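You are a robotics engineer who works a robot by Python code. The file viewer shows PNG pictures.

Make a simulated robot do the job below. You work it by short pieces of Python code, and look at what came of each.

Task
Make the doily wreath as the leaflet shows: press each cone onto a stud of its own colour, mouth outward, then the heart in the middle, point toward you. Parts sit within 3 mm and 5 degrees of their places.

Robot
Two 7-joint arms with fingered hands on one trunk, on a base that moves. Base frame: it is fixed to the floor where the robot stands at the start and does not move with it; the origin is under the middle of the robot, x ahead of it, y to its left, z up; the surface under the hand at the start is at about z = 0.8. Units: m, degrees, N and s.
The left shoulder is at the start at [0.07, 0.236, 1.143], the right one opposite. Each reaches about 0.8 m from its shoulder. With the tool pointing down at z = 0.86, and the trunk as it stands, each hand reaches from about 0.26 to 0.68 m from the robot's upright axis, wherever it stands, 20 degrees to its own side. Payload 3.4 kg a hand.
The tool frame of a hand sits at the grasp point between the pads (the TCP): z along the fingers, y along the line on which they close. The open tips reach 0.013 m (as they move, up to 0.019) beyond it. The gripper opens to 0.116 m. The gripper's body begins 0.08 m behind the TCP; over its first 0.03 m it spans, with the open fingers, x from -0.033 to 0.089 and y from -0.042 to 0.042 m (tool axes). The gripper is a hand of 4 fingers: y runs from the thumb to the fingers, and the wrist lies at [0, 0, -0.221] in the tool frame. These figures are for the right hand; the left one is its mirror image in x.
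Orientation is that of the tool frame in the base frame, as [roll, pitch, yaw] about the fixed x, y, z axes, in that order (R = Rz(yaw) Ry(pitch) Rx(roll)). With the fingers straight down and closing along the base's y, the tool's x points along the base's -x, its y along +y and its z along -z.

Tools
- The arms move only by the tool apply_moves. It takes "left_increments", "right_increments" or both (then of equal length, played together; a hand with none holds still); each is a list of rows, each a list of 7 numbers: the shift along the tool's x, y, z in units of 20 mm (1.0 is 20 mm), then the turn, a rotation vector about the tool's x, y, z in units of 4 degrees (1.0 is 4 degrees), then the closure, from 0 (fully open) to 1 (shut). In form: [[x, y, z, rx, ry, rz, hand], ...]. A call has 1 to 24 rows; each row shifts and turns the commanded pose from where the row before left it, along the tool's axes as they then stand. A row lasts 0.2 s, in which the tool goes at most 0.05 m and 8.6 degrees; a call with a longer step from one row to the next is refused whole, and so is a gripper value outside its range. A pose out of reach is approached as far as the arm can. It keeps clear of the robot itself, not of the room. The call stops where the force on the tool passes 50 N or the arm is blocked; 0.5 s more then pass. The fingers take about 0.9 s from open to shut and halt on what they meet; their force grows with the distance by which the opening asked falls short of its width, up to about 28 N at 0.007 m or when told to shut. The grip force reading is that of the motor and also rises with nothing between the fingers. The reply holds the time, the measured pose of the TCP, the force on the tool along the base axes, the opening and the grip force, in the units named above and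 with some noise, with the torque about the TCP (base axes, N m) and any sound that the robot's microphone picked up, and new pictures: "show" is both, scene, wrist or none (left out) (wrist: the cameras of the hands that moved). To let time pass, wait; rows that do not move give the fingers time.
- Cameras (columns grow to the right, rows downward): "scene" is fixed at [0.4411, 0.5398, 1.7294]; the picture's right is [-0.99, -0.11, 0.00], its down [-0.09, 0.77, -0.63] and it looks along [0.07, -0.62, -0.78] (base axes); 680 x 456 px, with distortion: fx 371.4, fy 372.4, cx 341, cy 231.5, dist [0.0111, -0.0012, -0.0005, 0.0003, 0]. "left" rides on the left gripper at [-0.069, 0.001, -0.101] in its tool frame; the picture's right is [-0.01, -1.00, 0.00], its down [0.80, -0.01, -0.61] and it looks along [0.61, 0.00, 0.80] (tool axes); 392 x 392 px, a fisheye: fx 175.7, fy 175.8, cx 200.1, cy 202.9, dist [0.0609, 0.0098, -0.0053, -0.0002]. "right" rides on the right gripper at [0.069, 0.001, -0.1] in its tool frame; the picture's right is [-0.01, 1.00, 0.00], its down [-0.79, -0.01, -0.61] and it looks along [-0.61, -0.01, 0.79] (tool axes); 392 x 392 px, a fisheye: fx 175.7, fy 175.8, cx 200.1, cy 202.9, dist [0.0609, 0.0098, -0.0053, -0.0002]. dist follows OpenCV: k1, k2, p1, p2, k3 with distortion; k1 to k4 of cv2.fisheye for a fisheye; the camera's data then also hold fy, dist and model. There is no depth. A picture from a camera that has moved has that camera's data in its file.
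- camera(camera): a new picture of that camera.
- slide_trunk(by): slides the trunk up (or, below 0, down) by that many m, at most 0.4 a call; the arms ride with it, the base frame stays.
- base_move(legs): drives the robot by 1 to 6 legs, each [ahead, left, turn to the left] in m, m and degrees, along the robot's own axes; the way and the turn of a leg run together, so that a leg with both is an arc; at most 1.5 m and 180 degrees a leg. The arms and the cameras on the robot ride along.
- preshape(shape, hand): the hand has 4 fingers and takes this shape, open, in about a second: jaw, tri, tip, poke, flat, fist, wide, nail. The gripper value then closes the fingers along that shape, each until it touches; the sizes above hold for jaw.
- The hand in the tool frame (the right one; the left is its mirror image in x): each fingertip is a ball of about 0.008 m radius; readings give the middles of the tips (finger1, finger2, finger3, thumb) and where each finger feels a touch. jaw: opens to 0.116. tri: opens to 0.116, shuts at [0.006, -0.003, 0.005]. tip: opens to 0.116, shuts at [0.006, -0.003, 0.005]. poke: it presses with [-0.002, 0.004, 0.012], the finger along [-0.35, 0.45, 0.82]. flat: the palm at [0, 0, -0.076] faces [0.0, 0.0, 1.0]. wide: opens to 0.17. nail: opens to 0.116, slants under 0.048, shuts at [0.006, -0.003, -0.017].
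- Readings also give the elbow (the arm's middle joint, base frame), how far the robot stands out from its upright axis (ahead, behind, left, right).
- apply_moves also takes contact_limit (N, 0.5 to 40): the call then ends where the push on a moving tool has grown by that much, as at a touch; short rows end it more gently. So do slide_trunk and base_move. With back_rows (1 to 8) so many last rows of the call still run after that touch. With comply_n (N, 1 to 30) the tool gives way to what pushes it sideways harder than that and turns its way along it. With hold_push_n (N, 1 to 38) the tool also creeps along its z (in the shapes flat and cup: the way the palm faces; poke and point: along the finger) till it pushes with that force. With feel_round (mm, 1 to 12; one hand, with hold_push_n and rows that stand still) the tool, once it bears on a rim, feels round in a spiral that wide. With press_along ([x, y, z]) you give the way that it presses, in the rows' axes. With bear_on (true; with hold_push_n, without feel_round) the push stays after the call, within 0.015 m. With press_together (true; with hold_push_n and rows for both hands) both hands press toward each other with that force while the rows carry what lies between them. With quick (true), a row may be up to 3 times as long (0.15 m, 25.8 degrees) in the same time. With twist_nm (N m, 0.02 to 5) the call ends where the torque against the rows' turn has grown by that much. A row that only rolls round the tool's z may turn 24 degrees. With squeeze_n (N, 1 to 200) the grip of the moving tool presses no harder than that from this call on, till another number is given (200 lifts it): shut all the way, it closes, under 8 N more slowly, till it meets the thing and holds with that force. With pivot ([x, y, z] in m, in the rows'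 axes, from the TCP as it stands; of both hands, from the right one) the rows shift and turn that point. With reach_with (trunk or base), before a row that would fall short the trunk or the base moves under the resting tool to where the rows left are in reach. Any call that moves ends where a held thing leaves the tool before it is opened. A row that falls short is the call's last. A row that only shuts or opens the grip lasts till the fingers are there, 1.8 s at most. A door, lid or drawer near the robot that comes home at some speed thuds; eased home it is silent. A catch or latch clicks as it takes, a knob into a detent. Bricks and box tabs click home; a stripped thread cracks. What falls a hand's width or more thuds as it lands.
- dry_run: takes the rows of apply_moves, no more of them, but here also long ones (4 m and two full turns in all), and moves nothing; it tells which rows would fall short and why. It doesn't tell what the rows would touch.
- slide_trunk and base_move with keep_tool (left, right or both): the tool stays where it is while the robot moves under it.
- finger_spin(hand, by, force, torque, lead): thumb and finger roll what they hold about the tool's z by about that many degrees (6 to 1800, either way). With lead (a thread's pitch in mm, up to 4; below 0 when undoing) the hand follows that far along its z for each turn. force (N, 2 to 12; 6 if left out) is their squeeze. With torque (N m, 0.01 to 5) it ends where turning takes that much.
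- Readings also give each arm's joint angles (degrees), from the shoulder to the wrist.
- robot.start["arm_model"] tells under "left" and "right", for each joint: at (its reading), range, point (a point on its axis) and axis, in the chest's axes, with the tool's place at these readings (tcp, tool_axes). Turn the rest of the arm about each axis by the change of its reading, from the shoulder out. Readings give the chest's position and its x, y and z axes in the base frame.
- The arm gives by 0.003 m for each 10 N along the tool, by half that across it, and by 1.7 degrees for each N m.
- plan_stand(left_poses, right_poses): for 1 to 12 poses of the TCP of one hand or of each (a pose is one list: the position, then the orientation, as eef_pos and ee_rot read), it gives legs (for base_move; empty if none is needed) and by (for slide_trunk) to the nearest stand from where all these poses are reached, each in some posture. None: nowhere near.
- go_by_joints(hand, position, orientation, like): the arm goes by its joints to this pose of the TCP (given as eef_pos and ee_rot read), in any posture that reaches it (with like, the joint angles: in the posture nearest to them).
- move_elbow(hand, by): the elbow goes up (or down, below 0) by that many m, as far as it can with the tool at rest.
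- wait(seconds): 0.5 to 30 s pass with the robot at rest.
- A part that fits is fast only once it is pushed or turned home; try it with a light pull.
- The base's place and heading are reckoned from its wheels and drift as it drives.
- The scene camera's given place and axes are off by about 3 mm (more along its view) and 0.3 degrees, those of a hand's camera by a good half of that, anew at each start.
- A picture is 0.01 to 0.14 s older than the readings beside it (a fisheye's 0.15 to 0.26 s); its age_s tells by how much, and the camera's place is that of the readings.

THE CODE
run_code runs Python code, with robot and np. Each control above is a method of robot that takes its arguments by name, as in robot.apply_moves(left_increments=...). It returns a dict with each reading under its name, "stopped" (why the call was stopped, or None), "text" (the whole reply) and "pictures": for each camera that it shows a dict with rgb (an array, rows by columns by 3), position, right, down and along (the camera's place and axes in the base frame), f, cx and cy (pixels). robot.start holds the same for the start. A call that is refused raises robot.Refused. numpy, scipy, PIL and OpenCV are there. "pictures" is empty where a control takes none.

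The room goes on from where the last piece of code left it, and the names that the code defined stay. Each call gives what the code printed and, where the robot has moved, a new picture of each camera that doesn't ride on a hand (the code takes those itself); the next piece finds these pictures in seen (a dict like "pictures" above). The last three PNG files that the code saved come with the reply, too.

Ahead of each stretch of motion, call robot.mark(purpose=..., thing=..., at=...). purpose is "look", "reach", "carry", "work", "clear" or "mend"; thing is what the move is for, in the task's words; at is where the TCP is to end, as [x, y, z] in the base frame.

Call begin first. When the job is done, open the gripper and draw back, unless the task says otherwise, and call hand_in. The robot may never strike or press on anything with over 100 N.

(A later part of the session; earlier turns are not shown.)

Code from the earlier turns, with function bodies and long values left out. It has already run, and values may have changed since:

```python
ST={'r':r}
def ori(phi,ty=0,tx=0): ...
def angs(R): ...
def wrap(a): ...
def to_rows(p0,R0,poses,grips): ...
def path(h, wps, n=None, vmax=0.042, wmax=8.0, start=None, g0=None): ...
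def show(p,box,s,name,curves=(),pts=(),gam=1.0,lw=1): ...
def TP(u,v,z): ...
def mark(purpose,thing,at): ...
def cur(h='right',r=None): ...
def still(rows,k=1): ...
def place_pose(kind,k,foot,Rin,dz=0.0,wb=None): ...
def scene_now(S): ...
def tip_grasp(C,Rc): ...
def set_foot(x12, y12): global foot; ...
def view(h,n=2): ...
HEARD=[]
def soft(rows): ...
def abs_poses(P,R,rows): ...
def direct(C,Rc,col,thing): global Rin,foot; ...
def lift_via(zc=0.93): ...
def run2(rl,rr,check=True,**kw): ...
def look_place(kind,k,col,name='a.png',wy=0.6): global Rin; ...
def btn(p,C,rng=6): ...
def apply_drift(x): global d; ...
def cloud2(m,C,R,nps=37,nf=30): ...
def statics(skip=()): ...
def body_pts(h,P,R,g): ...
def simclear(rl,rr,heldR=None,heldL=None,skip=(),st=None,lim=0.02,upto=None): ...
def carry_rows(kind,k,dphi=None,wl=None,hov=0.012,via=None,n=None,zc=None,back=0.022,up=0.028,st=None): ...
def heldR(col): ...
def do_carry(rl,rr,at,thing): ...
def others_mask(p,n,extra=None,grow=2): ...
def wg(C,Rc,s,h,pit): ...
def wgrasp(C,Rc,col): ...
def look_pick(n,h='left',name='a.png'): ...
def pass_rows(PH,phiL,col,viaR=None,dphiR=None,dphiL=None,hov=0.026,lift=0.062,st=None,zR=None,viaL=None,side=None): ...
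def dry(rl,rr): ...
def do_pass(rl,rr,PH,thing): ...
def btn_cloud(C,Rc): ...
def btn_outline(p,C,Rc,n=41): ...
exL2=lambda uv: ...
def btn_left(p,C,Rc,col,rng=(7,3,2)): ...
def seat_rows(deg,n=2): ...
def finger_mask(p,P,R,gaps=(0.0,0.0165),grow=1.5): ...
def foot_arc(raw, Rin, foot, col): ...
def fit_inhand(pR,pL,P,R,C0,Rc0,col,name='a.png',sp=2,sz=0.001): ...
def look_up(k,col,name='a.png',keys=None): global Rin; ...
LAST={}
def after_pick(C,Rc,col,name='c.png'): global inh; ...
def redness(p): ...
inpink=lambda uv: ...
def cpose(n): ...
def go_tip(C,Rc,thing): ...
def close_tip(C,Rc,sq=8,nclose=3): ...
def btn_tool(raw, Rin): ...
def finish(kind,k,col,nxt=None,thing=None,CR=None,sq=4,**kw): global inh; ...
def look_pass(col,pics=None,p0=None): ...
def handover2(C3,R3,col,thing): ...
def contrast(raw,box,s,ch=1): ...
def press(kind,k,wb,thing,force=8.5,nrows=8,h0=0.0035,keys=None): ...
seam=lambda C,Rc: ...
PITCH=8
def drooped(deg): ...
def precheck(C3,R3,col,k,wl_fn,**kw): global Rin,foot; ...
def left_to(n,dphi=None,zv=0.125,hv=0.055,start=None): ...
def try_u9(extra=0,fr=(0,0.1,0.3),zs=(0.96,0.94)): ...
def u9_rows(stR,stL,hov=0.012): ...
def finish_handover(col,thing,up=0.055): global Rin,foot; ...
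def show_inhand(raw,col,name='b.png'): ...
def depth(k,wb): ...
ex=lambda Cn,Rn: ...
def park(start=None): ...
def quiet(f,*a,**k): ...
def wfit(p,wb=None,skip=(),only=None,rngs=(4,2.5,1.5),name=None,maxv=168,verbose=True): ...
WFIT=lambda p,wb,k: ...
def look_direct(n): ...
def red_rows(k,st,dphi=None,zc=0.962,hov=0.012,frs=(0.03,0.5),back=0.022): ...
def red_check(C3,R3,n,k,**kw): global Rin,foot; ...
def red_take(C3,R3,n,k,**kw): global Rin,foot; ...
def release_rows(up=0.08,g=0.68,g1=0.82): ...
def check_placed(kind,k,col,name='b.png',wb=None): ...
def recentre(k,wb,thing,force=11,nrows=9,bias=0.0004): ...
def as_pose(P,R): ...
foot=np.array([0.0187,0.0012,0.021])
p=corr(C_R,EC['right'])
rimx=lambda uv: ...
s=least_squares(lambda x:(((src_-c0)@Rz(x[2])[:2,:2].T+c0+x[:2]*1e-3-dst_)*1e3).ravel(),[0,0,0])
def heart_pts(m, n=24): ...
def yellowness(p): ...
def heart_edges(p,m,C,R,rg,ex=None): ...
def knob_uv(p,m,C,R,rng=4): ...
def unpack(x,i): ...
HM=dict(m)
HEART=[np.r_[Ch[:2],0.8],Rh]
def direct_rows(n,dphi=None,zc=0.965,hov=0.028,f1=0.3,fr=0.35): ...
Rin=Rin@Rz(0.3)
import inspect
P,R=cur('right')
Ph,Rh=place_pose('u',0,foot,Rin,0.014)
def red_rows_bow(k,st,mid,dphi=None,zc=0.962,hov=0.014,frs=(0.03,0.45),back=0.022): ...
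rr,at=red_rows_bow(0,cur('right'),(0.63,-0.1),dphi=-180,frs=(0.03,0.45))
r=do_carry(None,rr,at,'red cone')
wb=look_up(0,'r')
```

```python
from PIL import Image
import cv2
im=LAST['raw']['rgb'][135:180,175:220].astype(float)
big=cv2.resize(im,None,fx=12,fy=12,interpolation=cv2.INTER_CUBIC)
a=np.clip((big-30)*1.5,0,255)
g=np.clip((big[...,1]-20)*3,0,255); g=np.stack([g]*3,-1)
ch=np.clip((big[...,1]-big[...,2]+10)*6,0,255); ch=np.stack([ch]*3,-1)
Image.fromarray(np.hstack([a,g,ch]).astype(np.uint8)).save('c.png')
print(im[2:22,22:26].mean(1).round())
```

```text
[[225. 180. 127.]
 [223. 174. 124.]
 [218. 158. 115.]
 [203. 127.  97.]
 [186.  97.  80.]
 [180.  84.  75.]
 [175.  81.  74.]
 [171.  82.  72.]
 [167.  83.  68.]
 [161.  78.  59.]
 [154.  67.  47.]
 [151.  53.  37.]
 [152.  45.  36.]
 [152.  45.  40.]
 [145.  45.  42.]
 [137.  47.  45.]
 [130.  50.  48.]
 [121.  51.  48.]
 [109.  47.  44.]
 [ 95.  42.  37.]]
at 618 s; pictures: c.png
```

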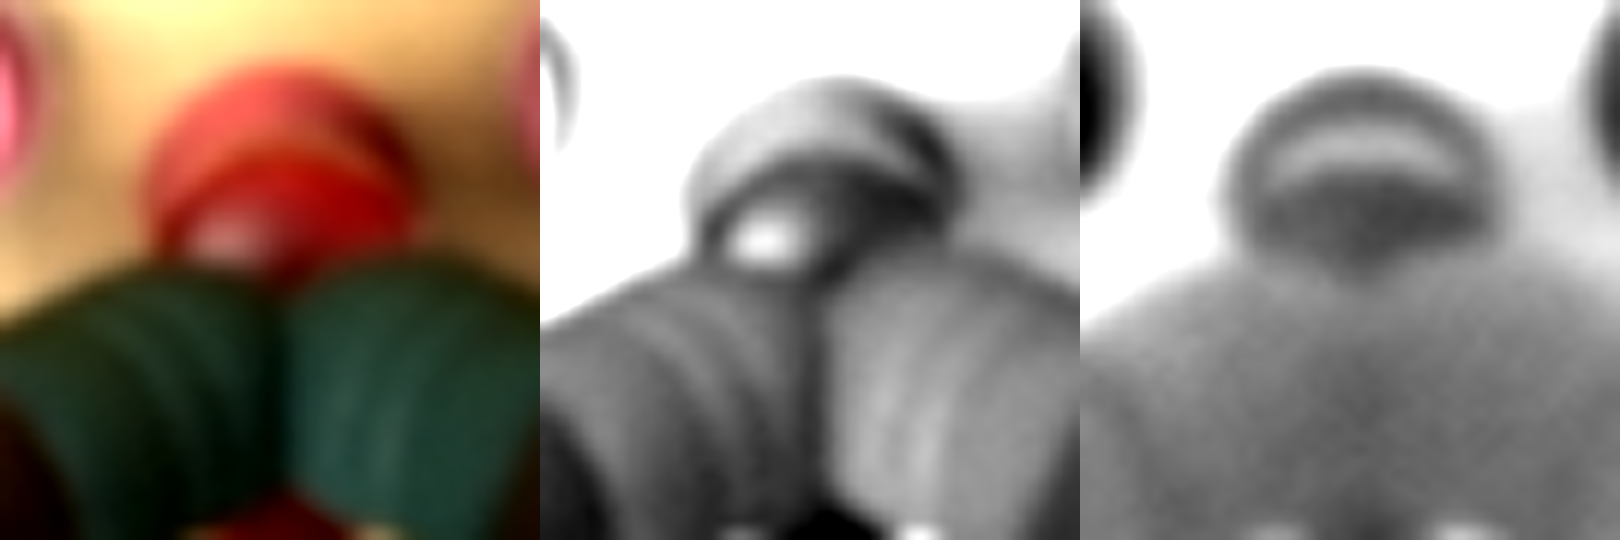

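```python
set_foot(286,126)
ok,wb=press('u',0,wb,'red cone',force=11,nrows=10,h0=0.006); print(ok,HEARD[-2:])
```

```text
foot [0.0194 0.0017 0.021 ]
wfit [-1.75 -0.87  0.33 -0.07 -0.51 -0.34] n 231 rms 0.93
before press: stud-foot [-0.   0.1 -6.1] F [0.2, -0.1, -0.3]
** heard: snap
['right_contact_force: [1.6, -2.0, 9.8]', 'right_mean force: [1.07, -2.21, 8.89]', 'right_touch: [-, [-0.0195, 0.012, 0.0039], [-0.0205, -0.0095, 0.0037], -]', 'heard: snap']
True [(597.1, 'heard: snap'), (621.1, 'heard: snap')]
at 621 s; pictures: scene
```

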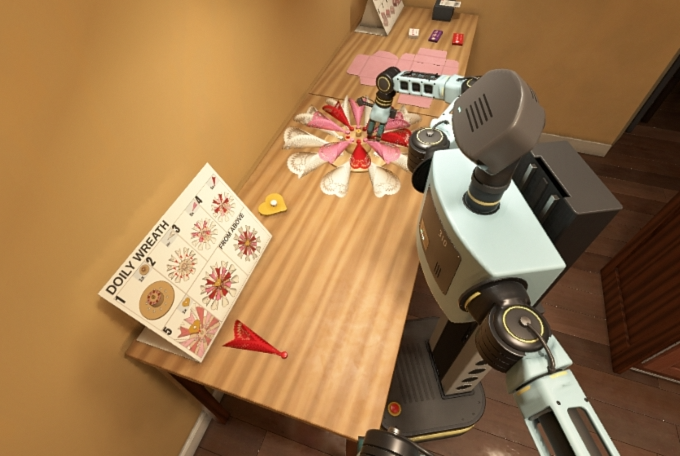

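```python
finish('u',0,'r',None,'red cone',up=0.088)
def direct_rows_bow(n,mid,dphi=None,zc=0.968,hov=0.028,fr=0.5):
    Pt,Rt=tip_grasp(*cpose(n)); P,R=cur('right'); a0=angs(R); a1=angs(Rt)
    dR=wrap(a1[0]-a0[0]) if dphi is None else wrap(a1[0]-a0[0]-dphi)+dphi
    q1=TP(mid[0],mid[1],zc); dv=q1-Pt; dv[2]=0; dv/=np.linalg.norm(dv)
    q2=Pt+dv*0.04; q2[2]=0.905
    W=[(q1,[a0[0]+fr*dR,a0[1],0],0.68,fr*dR),(q2,[a1[0]-0.04*dR,a1[1],0],0.68,(0.96-fr)*dR),(Pt+[0,0,hov],a1,0.68,0.04*dR)]
    print('dR',round(dR)); return soft(path('right',W,start=(P,R))[0]),Pt
for mid in [(0.60,-0.12),(0.63,-0.12)]:
    rr,Pt=direct_rows_bow('r5',mid,dphi=180,fr=0.5)
    b=simclear(None,rr); print(mid,len(rr),dry(None,rr))
```

```text
t 623.2 elbows [0.1757, -0.4316, 1.192] [0.0977, 0.5201, 1.15] q7 72.3 105.9
wfit [ 0.56  0.62  1.74 -0.04 -0.59 -0.06] n 256 rms 0.72
fit mm [1.8 0.  0.1] deg [-0.8 -0.2 -0.2] grow [-0.4] sd [0.5 0.3 0.3] [0.5 0.4 0.2] n [153]
dR 180
rows 29 clearances mm: {'right/r5': (18, 28.7)}
every row is in reach
(0.6, -0.12) 29 True
dR 180
rows 29 clearances mm: {'right/r5': (18, 28.7)}
every row is in reach
(0.63, -0.12) 29 True
at 623 s; pictures: scene, b.png
```

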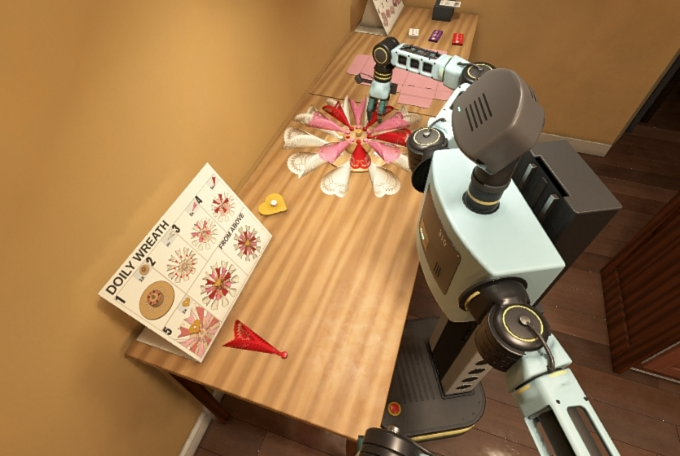

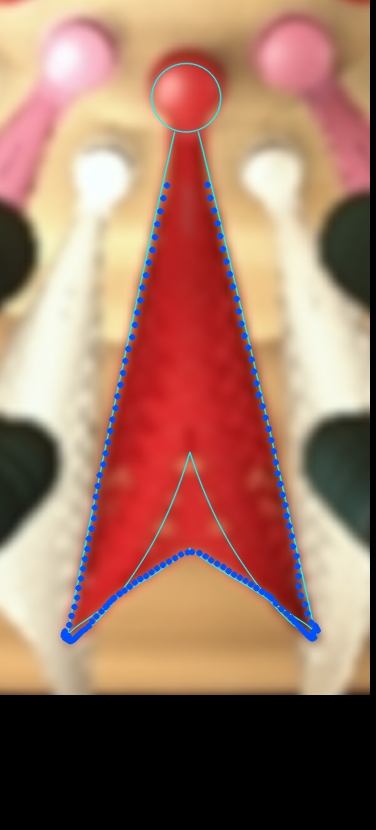

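```python
rr,Pt=direct_rows_bow('r5',(0.60,-0.12),dphi=180,fr=0.5)
mark('reach','red cone',Pt); r=run2(None,still(rr,2)); print(r['stopped'],r['right_joint angles'])
C3,R3=look_direct('r5'); print(C3,angs(tip_grasp(C3,R3)[1]))
foot=np.array([0.0187,0.0012,0.021]); Rin=ori(180,PITCH-0.5).T; st={'right':tip_grasp(C3,R3),'left':cur('left')}
for mid in [(0.60,-0.05),(0.62,-0.05)]:
    rr,at=red_rows_bow(6,st['right'],mid,frs=(0.03,0.5))
    b=simclear(None,rr,heldR=heldR('r'),st=st,skip=('r5',)); P,R=cur('right')
    print(mid,len(rr),dry(None,to_rows(P,R,[st['right']],[0.7])+rr))
print(place_pose('u',6,foot,Rin,0.014)[0],angs(place_pose('u',6,foot,Rin,0.014)[1]))
```

```text
dR 180
None [76.4, -3.7, -83.9, 55.7, 83.0, -88.6, -4.8]
fit mm [ 4.2 -0.7  0.1] deg [-0.1 -0.1 -0.3] grow [-0.1] sd [0.6 0.3 0.5] [0.3 0.2 0.2] n [87]
button shift px [ 0.4 -2.1  0.5] e 0.24 mm [-1.7  0.4 -0.4]
vs map [ 2.4 -0.3 -0. ]
[0.61830086 0.21085371 0.804     ] [167.88447118   8.           0.        ]
rows 27 clearances mm: {'rightcone/u5': (13, 26.7), 'rightcone/u7': (13, 26.7), 'rightcone/drum': (15, 26.7), 'right/u5': (16, 26.7), 'right/u7': (16, 26.7)}
every row is in reach
(0.6, -0.05) 27 True
rows 27 clearances mm: {'rightcone/u7': (13, 26.7), 'rightcone/u5': (13, 26.7), 'rightcone/drum': (15, 26.7), 'right/u5': (16, 26.7), 'right/u7': (16, 26.7)}
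every row is in reach
(0.62, -0.05) 27 True
[ 0.5611927  -0.60083473  0.89344678] [-155.96486034    7.5           0.        ]
at 631 s; pictures: scene, a.png, c.png
```

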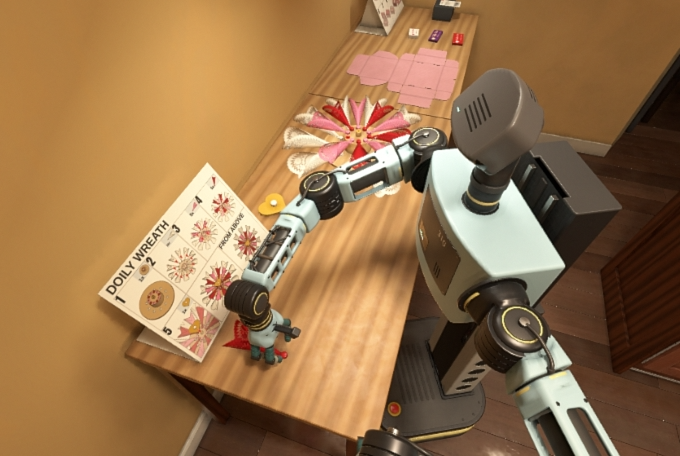

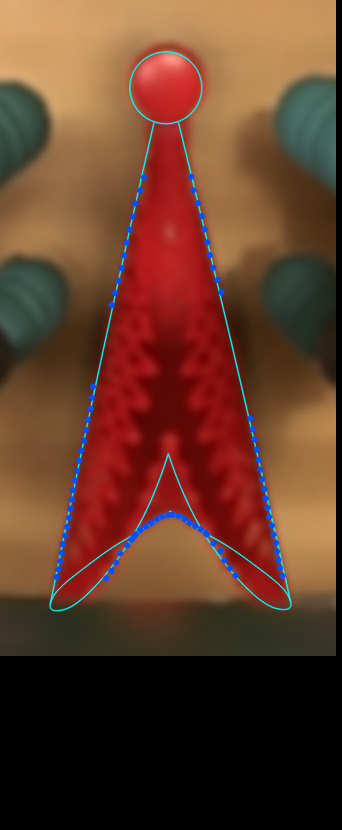

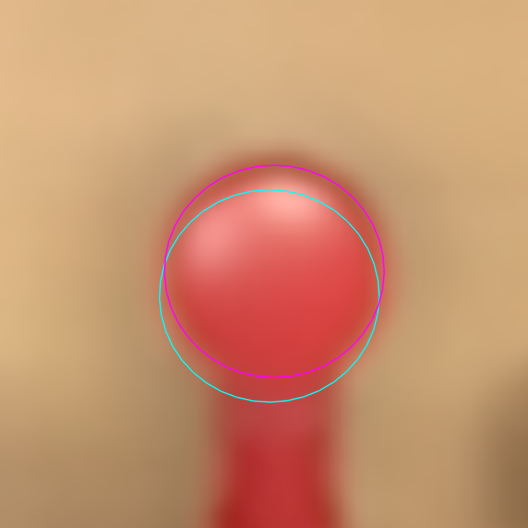

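```python
_red_rows=red_rows
red_rows=lambda k,st,**kw: red_rows_bow(k,st,(0.62,-0.05),frs=(0.03,0.5),**kw)
C3=C3+R3@[0.001,0,0]
wb=red_take(C3,R3,'r5',6,hov=0.014)
```

```text
residual [-0.2  0.6 -0.2]
off [-0.   1.3 -0.2] gf 7.7 tips [[0.019, 0.0056, 0.002], [-0.0186, 0.0172, 0.0032], [-0.0188, -0.0168, 0.0037], [0.0196, -0.0052, 0.0034]] touch [None, [-0.0201, 0.012, 0.0034], [-0.0196, -0.0109, 0.004], None] q7 -7.5 F [0.3, 0.7, -0.6]
in hand [-179.6    7.4   -0.2] [ 0.019  -0.      0.0214]
STOPPED stopped in row 15 (right hand): the held thing left the tool; the commanded pose is now the measured one
STOPPED stopped in row 3 (right hand): the held thing left the tool; the commanded pose is now the measured one
t 643.2 qR [66.3, 111.9, -82.9, 80.0, 96.9, -82.4, -131.2] qL [90.4, 99.4, -74.2, 126.9, -80.2, 102.8, 105.9]
[None, [-0.0197, 0.0112, 0.0044], [-0.0204, -0.0103, 0.003], None] [[0.019, 0.0056, 0.002], [-0.0186, 0.0172, 0.0032], [-0.0188, -0.0169, 0.0041], [0.0196, -0.0052, 0.0034]]
wfit [-1.03  3.14  1.93 -0.05 -0.58 -0.18] n 234 rms 1.0
fit mm [ 0.1 -0.1  0. ] deg [-0.  -0.   0.2] grow [-1.1] sd [0.2 0.3 0.2] [0.1 0.1 0.2] n [44]
foot-stud mm [-0.5 -0.9 13.2] angle err (yaw,pitch,roll) [-0.3 -0.2  0.3] dyaw seen 0.2
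foot arc now at 277.0 138.0
at 643 s; pictures: scene, a.png, b.png, c.png
```

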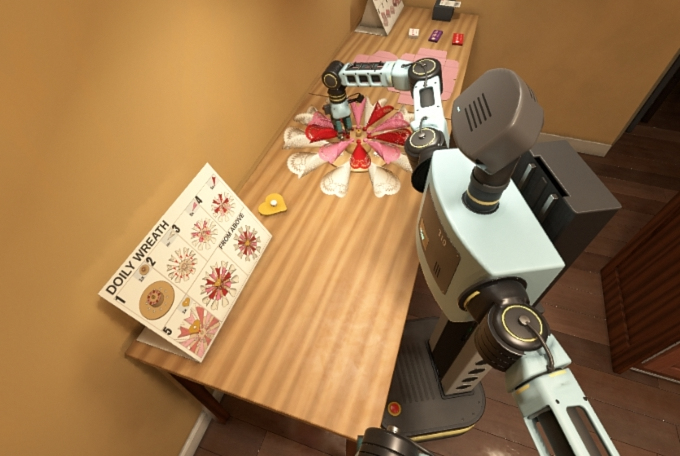

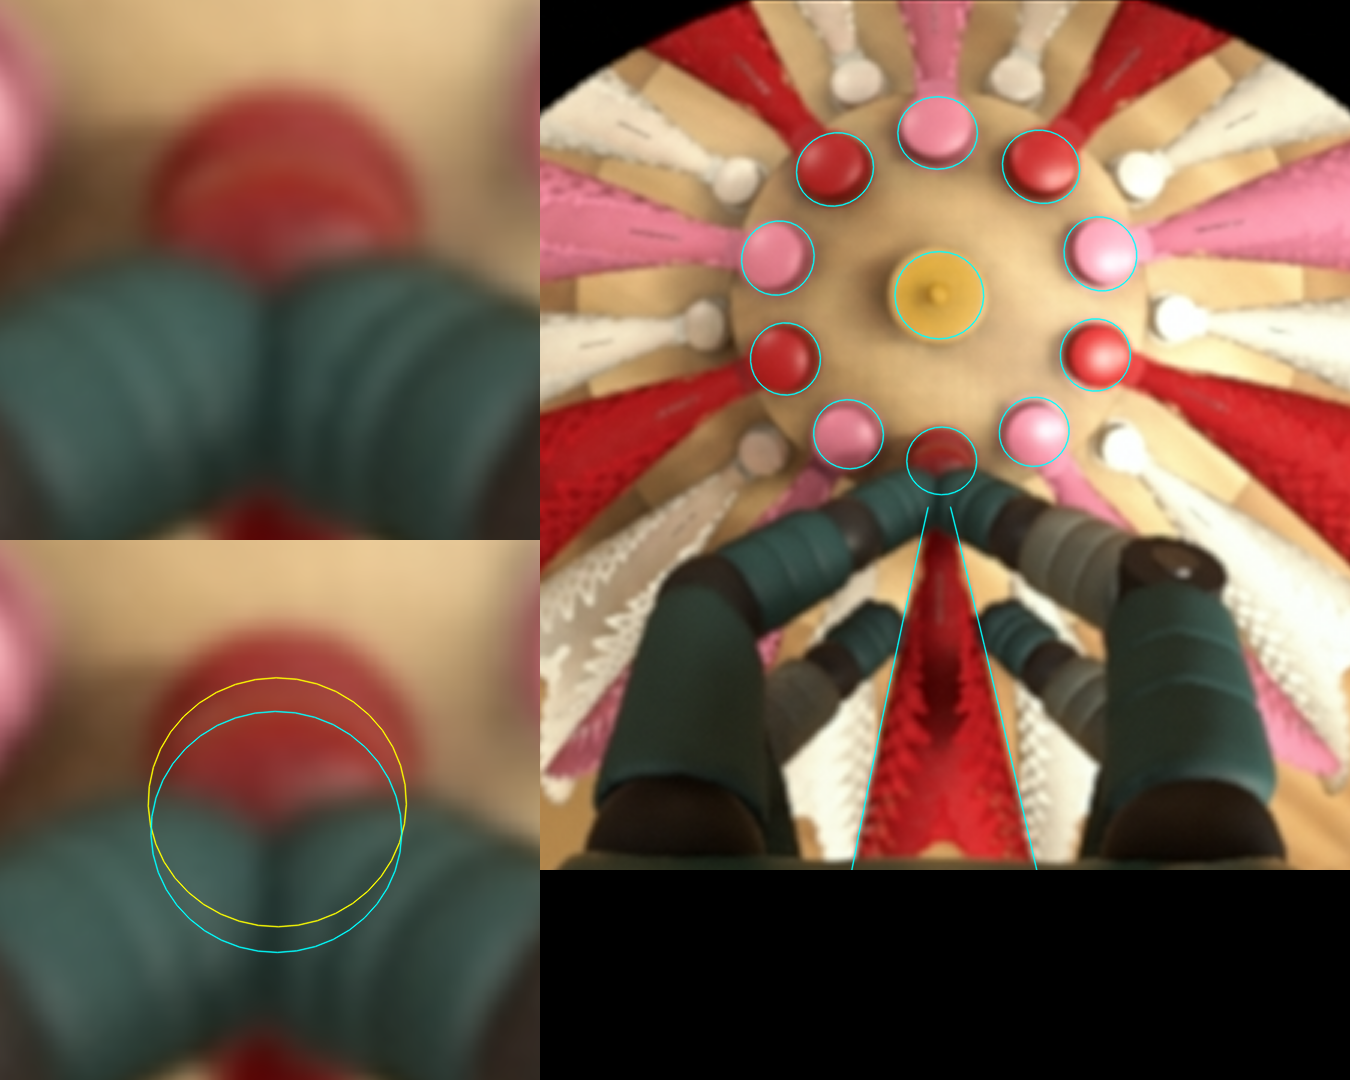

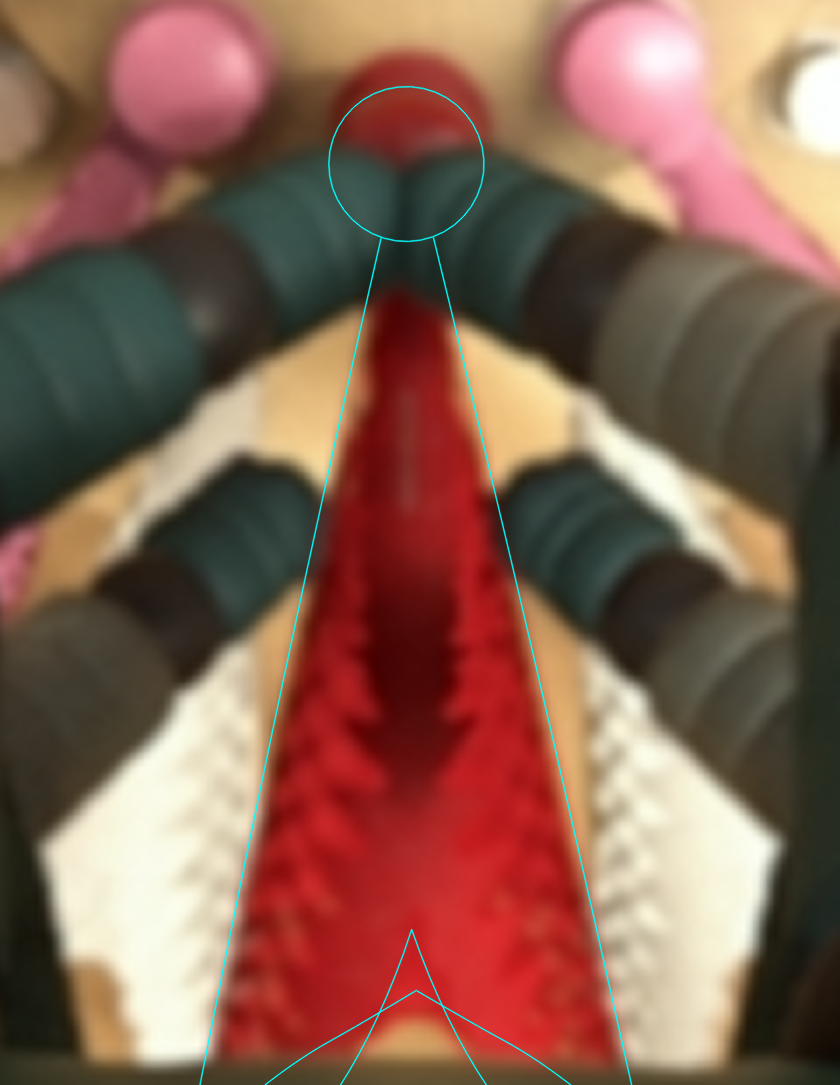

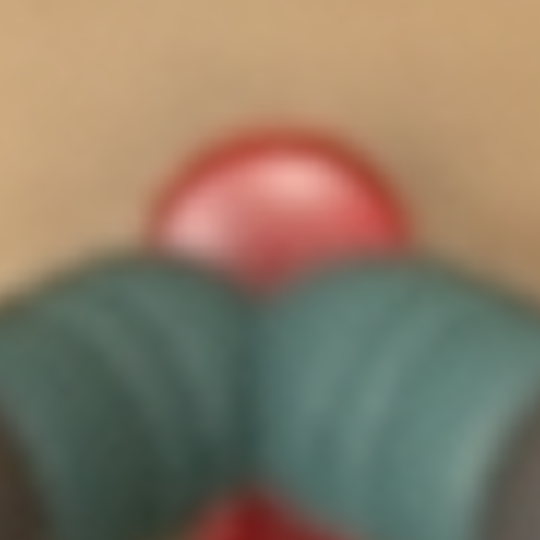

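```python
def zoomfoot():
    im=LAST['raw']['rgb'][135:180,175:220].astype(float)
    big=cv2.resize(im,None,fx=12,fy=12,interpolation=cv2.INTER_CUBIC)
    a=np.clip((big-30)*1.7,0,255)
    g=np.clip((big[...,1]-30)*6,0,255); g=np.stack([g]*3,-1)
    ch=np.clip((big[...,1]-big[...,2]+10)*9,0,255); ch=np.stack([ch]*3,-1)
    Image.fromarray(np.hstack([a,g,ch]).astype(np.uint8)).save('c.png')
    print(im[5:22,22:26].mean(1).round())
zoomfoot()
```

```text
[[211. 168. 118.]
 [200. 146. 105.]
 [181. 109.  81.]
 [163.  74.  58.]
 [156.  57.  49.]
 [152.  53.  47.]
 [150.  54.  46.]
 [149.  57.  46.]
 [150.  56.  43.]
 [148.  48.  36.]
 [146.  40.  32.]
 [142.  39.  34.]
 [136.  40.  38.]
 [132.  45.  43.]
 [130.  50.  48.]
 [122.  53.  49.]
 [107.  51.  46.]]
at 643 s; pictures: c.png
```

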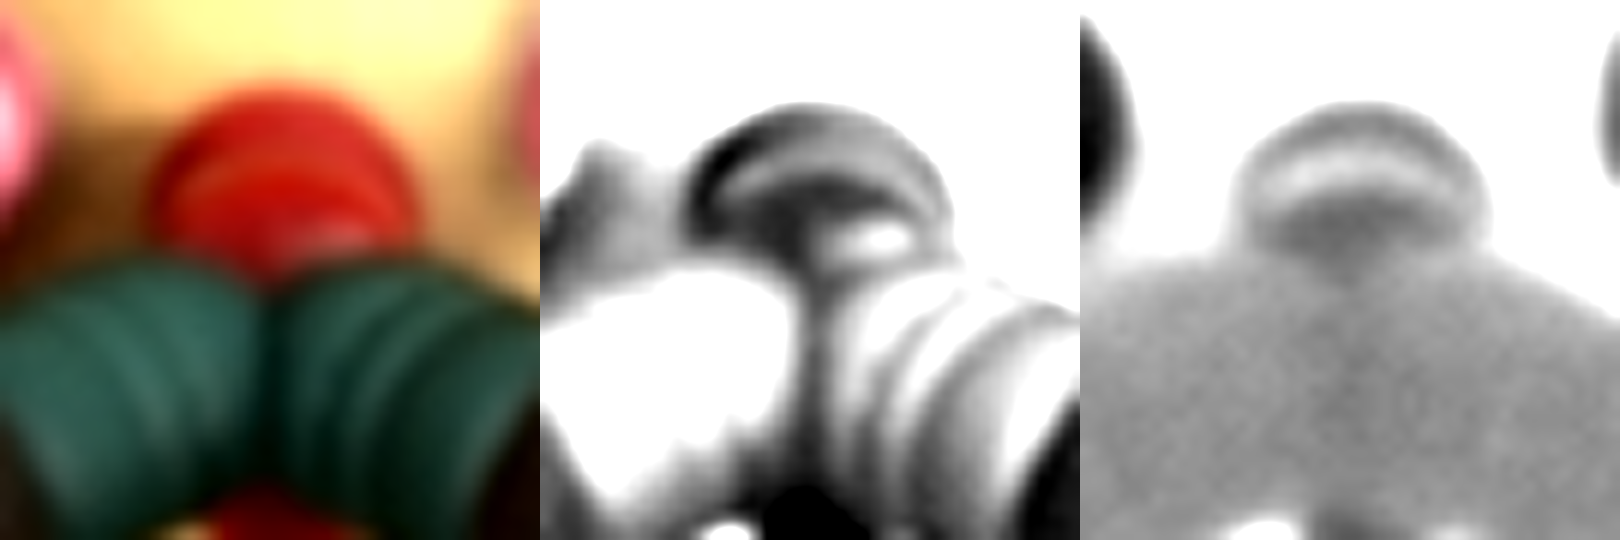

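```python
set_foot(280,141)
ok,wb=press('u',6,wb,'red cone',force=11,nrows=10,h0=0.006); print(ok,HEARD[-2:])
```

```text
foot [0.0185 0.0013 0.021 ]
wfit [ 1.11 -2.02 -0.79 -0.02 -0.46 -0.13] n 227 rms 1.0
before press: stud-foot [ 0.1 -1.7 -5.9] F [0.5, -0.7, 0.2]
['right_contact_force: [1.5, 0.6, 11.5]', 'right_mean force: [0.9, 0.76, 9.93]', 'right_touch: [[0.017, 0.0031, 0.0082], [-0.02, 0.0108, 0.0042], [-0.0198, -0.0111, 0.0048], -]']
False [(597.1, 'heard: snap'), (621.1, 'heard: snap')]
at 647 s; pictures: scene
```

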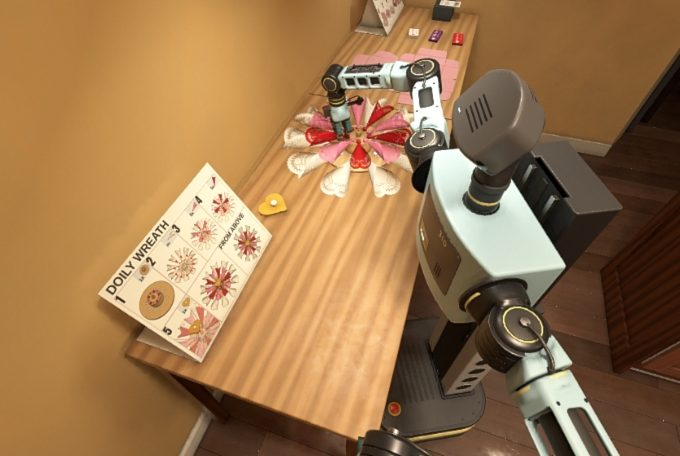

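```python
print(depth(6,wb))
```

```text
wfit [-1.8   0.65 -0.85 -0.04 -0.47 -0.1 ] n 218 rms 0.93
stud in tool [0.0187 0.0004 0.0259] foot [0.0185 0.0013 0.021 ] hand [-155.6    7.6    0.2]
[  0.50074348  -0.62393758 167.92305227   0.08270192   0.80811186   0.04248518   0.86135615   0.88081424]
at 647 s; pictures: a.png
```

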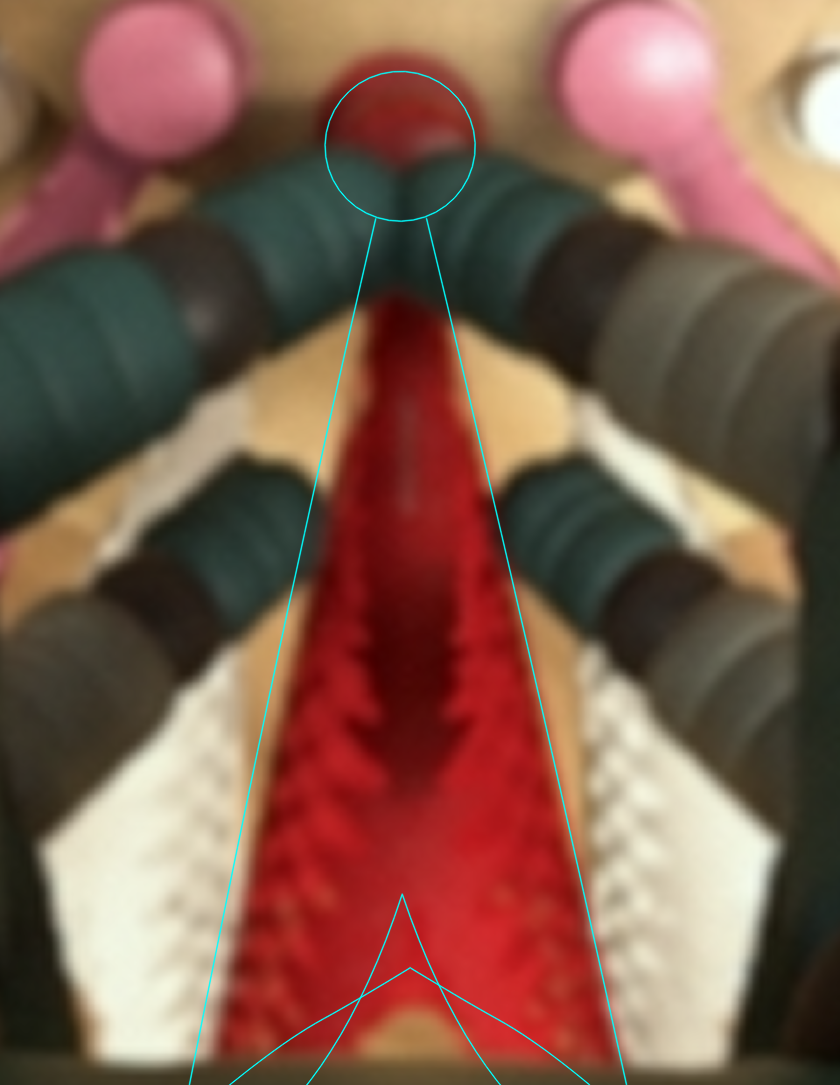

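```python
ok,wb=recentre(6,wb,'red cone'); print(ok,HEARD[-2:]); wb=depth(6,wb)
```

```text
wfit [-1.78  0.65 -0.85 -0.05 -0.44 -0.11] n 217 rms 0.91
error [-0.8 -1.4 -4.8]
STOPPED stopped in row 3 (right hand): the held thing left the tool; the commanded pose is now the measured one
wfit [ 0.42 -1.17  0.5   0.11 -0.57 -0.13] n 235 rms 1.0
then [  0.3  -0.7 -10.5] [-0.4, 0.7, 0.1]
** heard: snap
['right_contact_force: [0.0, -3.7, 10.2]', 'right_mean force: [0.12, -2.22, 6.17]', 'right_touch: [-, [-0.0197, 0.011, 0.0036], [-0.0194, -0.0106, 0.0035], [0.0174, -0.005, 0.0089]]', 'heard: snap']
True [(621.1, 'heard: snap'), (653.1, 'heard: snap')]
wfit [ 0.22  0.12 -0.73 -0.22 -0.44 -0.05] n 209 rms 0.88
stud in tool [0.0171 0.0005 0.0209] foot [0.0185 0.0013 0.021 ] hand [-155.7    7.8    0.7]
at 653 s; pictures: scene, a.png
```

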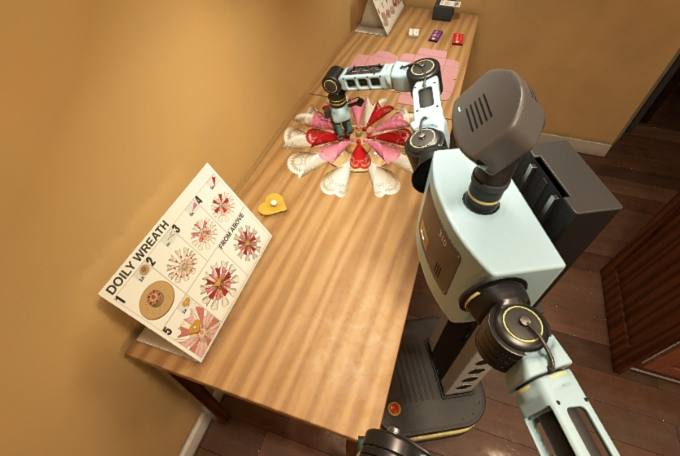

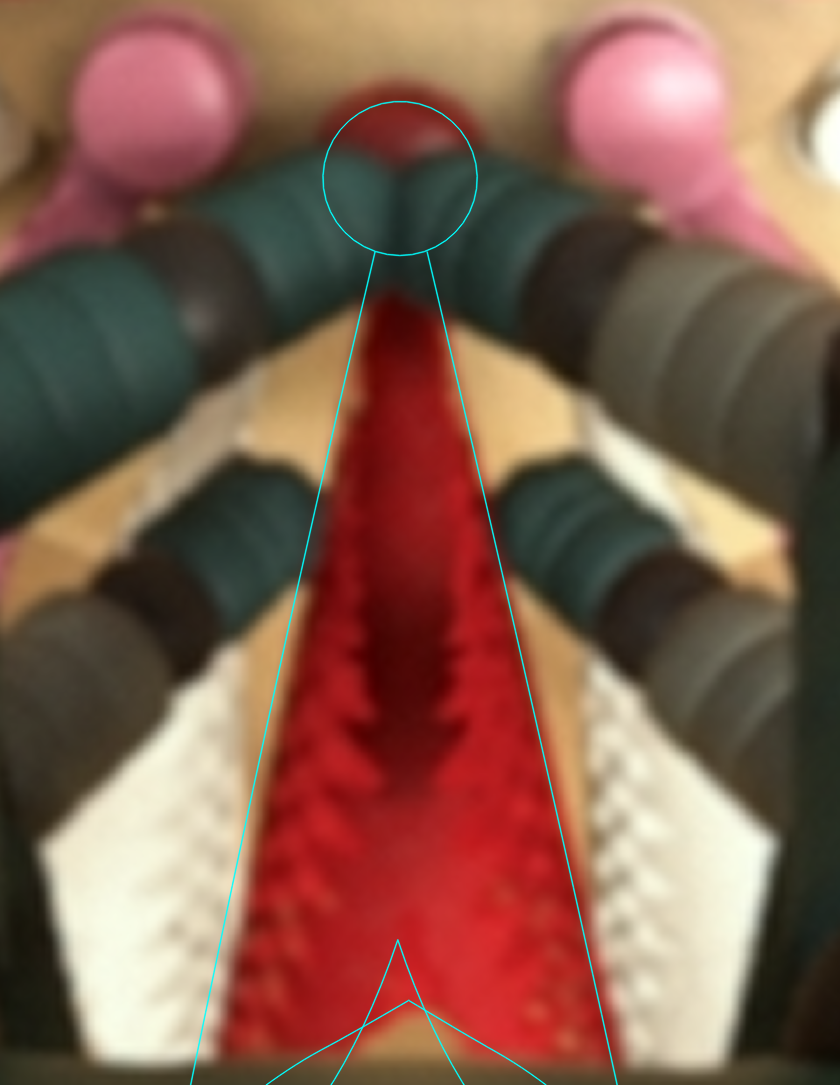

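```python
finish('u',6,'r',None,'red cone',up=0.088)
print(HEART, HM)
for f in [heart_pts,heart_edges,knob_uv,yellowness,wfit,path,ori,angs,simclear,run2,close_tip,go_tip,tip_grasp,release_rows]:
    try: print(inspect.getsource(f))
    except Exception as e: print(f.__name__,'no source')
```

```text
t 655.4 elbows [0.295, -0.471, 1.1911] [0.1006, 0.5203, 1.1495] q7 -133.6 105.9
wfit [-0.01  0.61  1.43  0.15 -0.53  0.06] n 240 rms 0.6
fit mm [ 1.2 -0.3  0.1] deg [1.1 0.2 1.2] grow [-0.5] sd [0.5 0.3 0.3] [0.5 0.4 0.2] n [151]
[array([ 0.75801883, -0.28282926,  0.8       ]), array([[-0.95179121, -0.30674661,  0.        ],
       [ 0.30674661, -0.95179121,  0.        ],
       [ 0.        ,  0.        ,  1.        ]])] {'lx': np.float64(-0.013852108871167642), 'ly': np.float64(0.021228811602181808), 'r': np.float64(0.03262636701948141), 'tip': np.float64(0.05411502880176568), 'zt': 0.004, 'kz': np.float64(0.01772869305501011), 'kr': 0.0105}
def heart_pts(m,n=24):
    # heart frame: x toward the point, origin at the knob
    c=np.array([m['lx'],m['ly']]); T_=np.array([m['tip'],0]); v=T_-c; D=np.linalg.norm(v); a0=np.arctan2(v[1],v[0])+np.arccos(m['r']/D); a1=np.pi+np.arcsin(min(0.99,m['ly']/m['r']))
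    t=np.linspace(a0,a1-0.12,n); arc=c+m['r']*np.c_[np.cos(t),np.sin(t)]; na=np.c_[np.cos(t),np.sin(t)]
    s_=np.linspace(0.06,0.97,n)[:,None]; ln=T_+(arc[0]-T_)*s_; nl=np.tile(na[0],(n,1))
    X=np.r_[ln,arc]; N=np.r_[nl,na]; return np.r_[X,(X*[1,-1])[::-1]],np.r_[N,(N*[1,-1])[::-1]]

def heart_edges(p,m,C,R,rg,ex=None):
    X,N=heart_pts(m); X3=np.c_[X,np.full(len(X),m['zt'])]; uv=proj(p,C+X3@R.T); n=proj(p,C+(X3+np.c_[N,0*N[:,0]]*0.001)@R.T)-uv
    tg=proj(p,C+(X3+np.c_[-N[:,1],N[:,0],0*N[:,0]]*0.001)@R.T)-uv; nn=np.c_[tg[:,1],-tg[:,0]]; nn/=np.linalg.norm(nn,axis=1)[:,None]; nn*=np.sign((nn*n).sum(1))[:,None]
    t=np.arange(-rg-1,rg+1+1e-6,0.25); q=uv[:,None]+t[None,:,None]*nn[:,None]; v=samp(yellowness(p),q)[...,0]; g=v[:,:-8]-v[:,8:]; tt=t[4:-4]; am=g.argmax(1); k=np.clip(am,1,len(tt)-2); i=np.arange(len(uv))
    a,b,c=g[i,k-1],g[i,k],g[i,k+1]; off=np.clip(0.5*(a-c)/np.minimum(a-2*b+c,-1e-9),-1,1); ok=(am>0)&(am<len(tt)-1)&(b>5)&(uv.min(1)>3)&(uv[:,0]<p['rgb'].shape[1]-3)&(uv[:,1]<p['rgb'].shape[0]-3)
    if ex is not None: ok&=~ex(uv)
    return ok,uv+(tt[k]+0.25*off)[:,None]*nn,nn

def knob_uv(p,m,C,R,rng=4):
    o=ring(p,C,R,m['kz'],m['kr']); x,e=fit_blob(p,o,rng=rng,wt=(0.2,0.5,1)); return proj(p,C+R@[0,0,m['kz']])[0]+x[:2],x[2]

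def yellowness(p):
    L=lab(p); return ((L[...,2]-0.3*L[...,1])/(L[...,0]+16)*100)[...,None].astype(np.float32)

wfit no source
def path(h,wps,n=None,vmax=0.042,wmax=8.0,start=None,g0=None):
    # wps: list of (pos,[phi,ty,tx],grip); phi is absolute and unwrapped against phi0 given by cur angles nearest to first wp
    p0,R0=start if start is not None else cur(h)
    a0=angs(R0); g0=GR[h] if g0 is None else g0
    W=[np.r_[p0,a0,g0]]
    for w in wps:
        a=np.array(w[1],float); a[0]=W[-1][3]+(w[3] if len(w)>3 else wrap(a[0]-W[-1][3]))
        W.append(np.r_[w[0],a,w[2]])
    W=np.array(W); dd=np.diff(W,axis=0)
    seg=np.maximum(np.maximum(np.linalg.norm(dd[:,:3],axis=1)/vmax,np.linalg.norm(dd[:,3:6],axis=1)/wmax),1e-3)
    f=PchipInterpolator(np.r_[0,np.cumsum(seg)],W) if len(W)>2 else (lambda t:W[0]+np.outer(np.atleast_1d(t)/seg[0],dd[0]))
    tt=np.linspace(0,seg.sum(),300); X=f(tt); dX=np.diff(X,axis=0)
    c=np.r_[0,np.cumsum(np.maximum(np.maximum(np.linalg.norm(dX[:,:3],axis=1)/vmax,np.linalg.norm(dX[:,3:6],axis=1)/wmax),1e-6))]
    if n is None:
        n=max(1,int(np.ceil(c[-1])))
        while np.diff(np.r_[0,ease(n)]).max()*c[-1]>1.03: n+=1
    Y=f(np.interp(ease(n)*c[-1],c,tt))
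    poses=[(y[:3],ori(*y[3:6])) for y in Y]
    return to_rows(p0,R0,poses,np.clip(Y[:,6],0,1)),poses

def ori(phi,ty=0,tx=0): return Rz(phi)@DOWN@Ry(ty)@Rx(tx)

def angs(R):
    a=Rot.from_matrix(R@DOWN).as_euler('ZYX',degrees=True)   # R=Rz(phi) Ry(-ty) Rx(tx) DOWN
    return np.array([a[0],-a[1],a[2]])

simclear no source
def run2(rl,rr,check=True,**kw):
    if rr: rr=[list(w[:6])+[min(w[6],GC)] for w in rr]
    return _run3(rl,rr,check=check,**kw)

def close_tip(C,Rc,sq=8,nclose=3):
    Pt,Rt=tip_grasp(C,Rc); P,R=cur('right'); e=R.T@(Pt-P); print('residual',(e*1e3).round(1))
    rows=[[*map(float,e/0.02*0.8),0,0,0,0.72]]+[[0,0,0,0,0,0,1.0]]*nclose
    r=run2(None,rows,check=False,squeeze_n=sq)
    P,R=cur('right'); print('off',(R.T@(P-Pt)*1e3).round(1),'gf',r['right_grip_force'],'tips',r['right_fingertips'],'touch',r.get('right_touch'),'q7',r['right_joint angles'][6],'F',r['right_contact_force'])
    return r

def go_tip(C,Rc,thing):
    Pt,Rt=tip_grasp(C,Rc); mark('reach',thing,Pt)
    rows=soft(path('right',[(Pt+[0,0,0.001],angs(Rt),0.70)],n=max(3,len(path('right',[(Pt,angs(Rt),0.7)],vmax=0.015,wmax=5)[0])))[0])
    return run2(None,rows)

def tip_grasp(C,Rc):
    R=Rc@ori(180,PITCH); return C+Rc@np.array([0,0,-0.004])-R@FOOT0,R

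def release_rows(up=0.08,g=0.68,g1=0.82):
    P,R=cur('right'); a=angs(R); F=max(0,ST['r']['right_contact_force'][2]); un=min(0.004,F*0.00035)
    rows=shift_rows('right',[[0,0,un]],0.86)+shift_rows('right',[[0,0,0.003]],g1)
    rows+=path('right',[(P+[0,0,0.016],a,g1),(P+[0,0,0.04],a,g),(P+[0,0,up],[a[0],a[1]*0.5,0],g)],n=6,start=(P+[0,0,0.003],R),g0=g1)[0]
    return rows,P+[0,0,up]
at 655 s; pictures: scene, b.png
```

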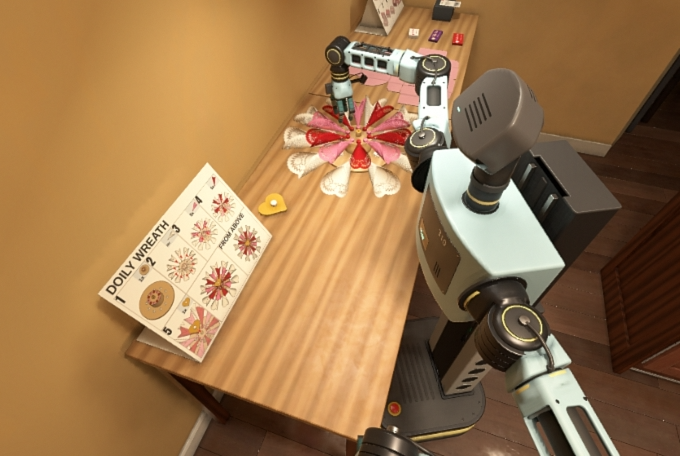

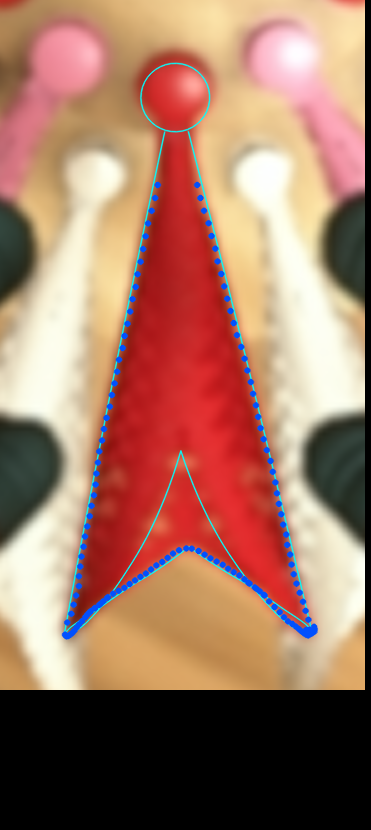

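```python
p=view('right',4); show(p,None,2.5,'a.png') if False else show(p,(0,0,392,392),2.5,'a.png')
s=scene_now(); show(s,(245,180,305,228),16,'b.png')
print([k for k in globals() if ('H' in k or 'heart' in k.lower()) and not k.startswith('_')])
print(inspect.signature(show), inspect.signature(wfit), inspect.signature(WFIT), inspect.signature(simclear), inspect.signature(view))
print(ST['r']['text'])
```

```text
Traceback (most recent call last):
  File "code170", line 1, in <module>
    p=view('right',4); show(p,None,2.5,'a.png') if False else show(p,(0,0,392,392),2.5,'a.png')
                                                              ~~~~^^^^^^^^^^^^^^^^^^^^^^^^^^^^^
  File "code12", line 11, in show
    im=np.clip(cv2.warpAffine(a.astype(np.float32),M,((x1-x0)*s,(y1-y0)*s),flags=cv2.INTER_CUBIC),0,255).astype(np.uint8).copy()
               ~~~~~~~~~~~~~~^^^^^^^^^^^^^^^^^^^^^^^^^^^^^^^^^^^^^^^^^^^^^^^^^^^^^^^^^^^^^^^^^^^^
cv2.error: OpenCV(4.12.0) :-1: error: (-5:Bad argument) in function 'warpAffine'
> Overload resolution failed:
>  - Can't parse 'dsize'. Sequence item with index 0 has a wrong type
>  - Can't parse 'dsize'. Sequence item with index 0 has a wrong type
at 655 s; pictures: none, as the robot has not moved
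```

```python
show(p,(0,0,392,392),3,'a.png')
s=scene_now(); show(s,(245,180,305,228),16,'b.png')
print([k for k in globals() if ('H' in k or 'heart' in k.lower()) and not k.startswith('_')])
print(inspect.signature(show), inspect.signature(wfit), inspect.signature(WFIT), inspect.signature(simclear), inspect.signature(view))
print(ST['r']['text'])
```

```text
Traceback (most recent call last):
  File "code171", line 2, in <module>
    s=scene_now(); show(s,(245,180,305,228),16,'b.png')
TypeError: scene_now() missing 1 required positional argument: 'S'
at 655 s; pictures: a.png
```

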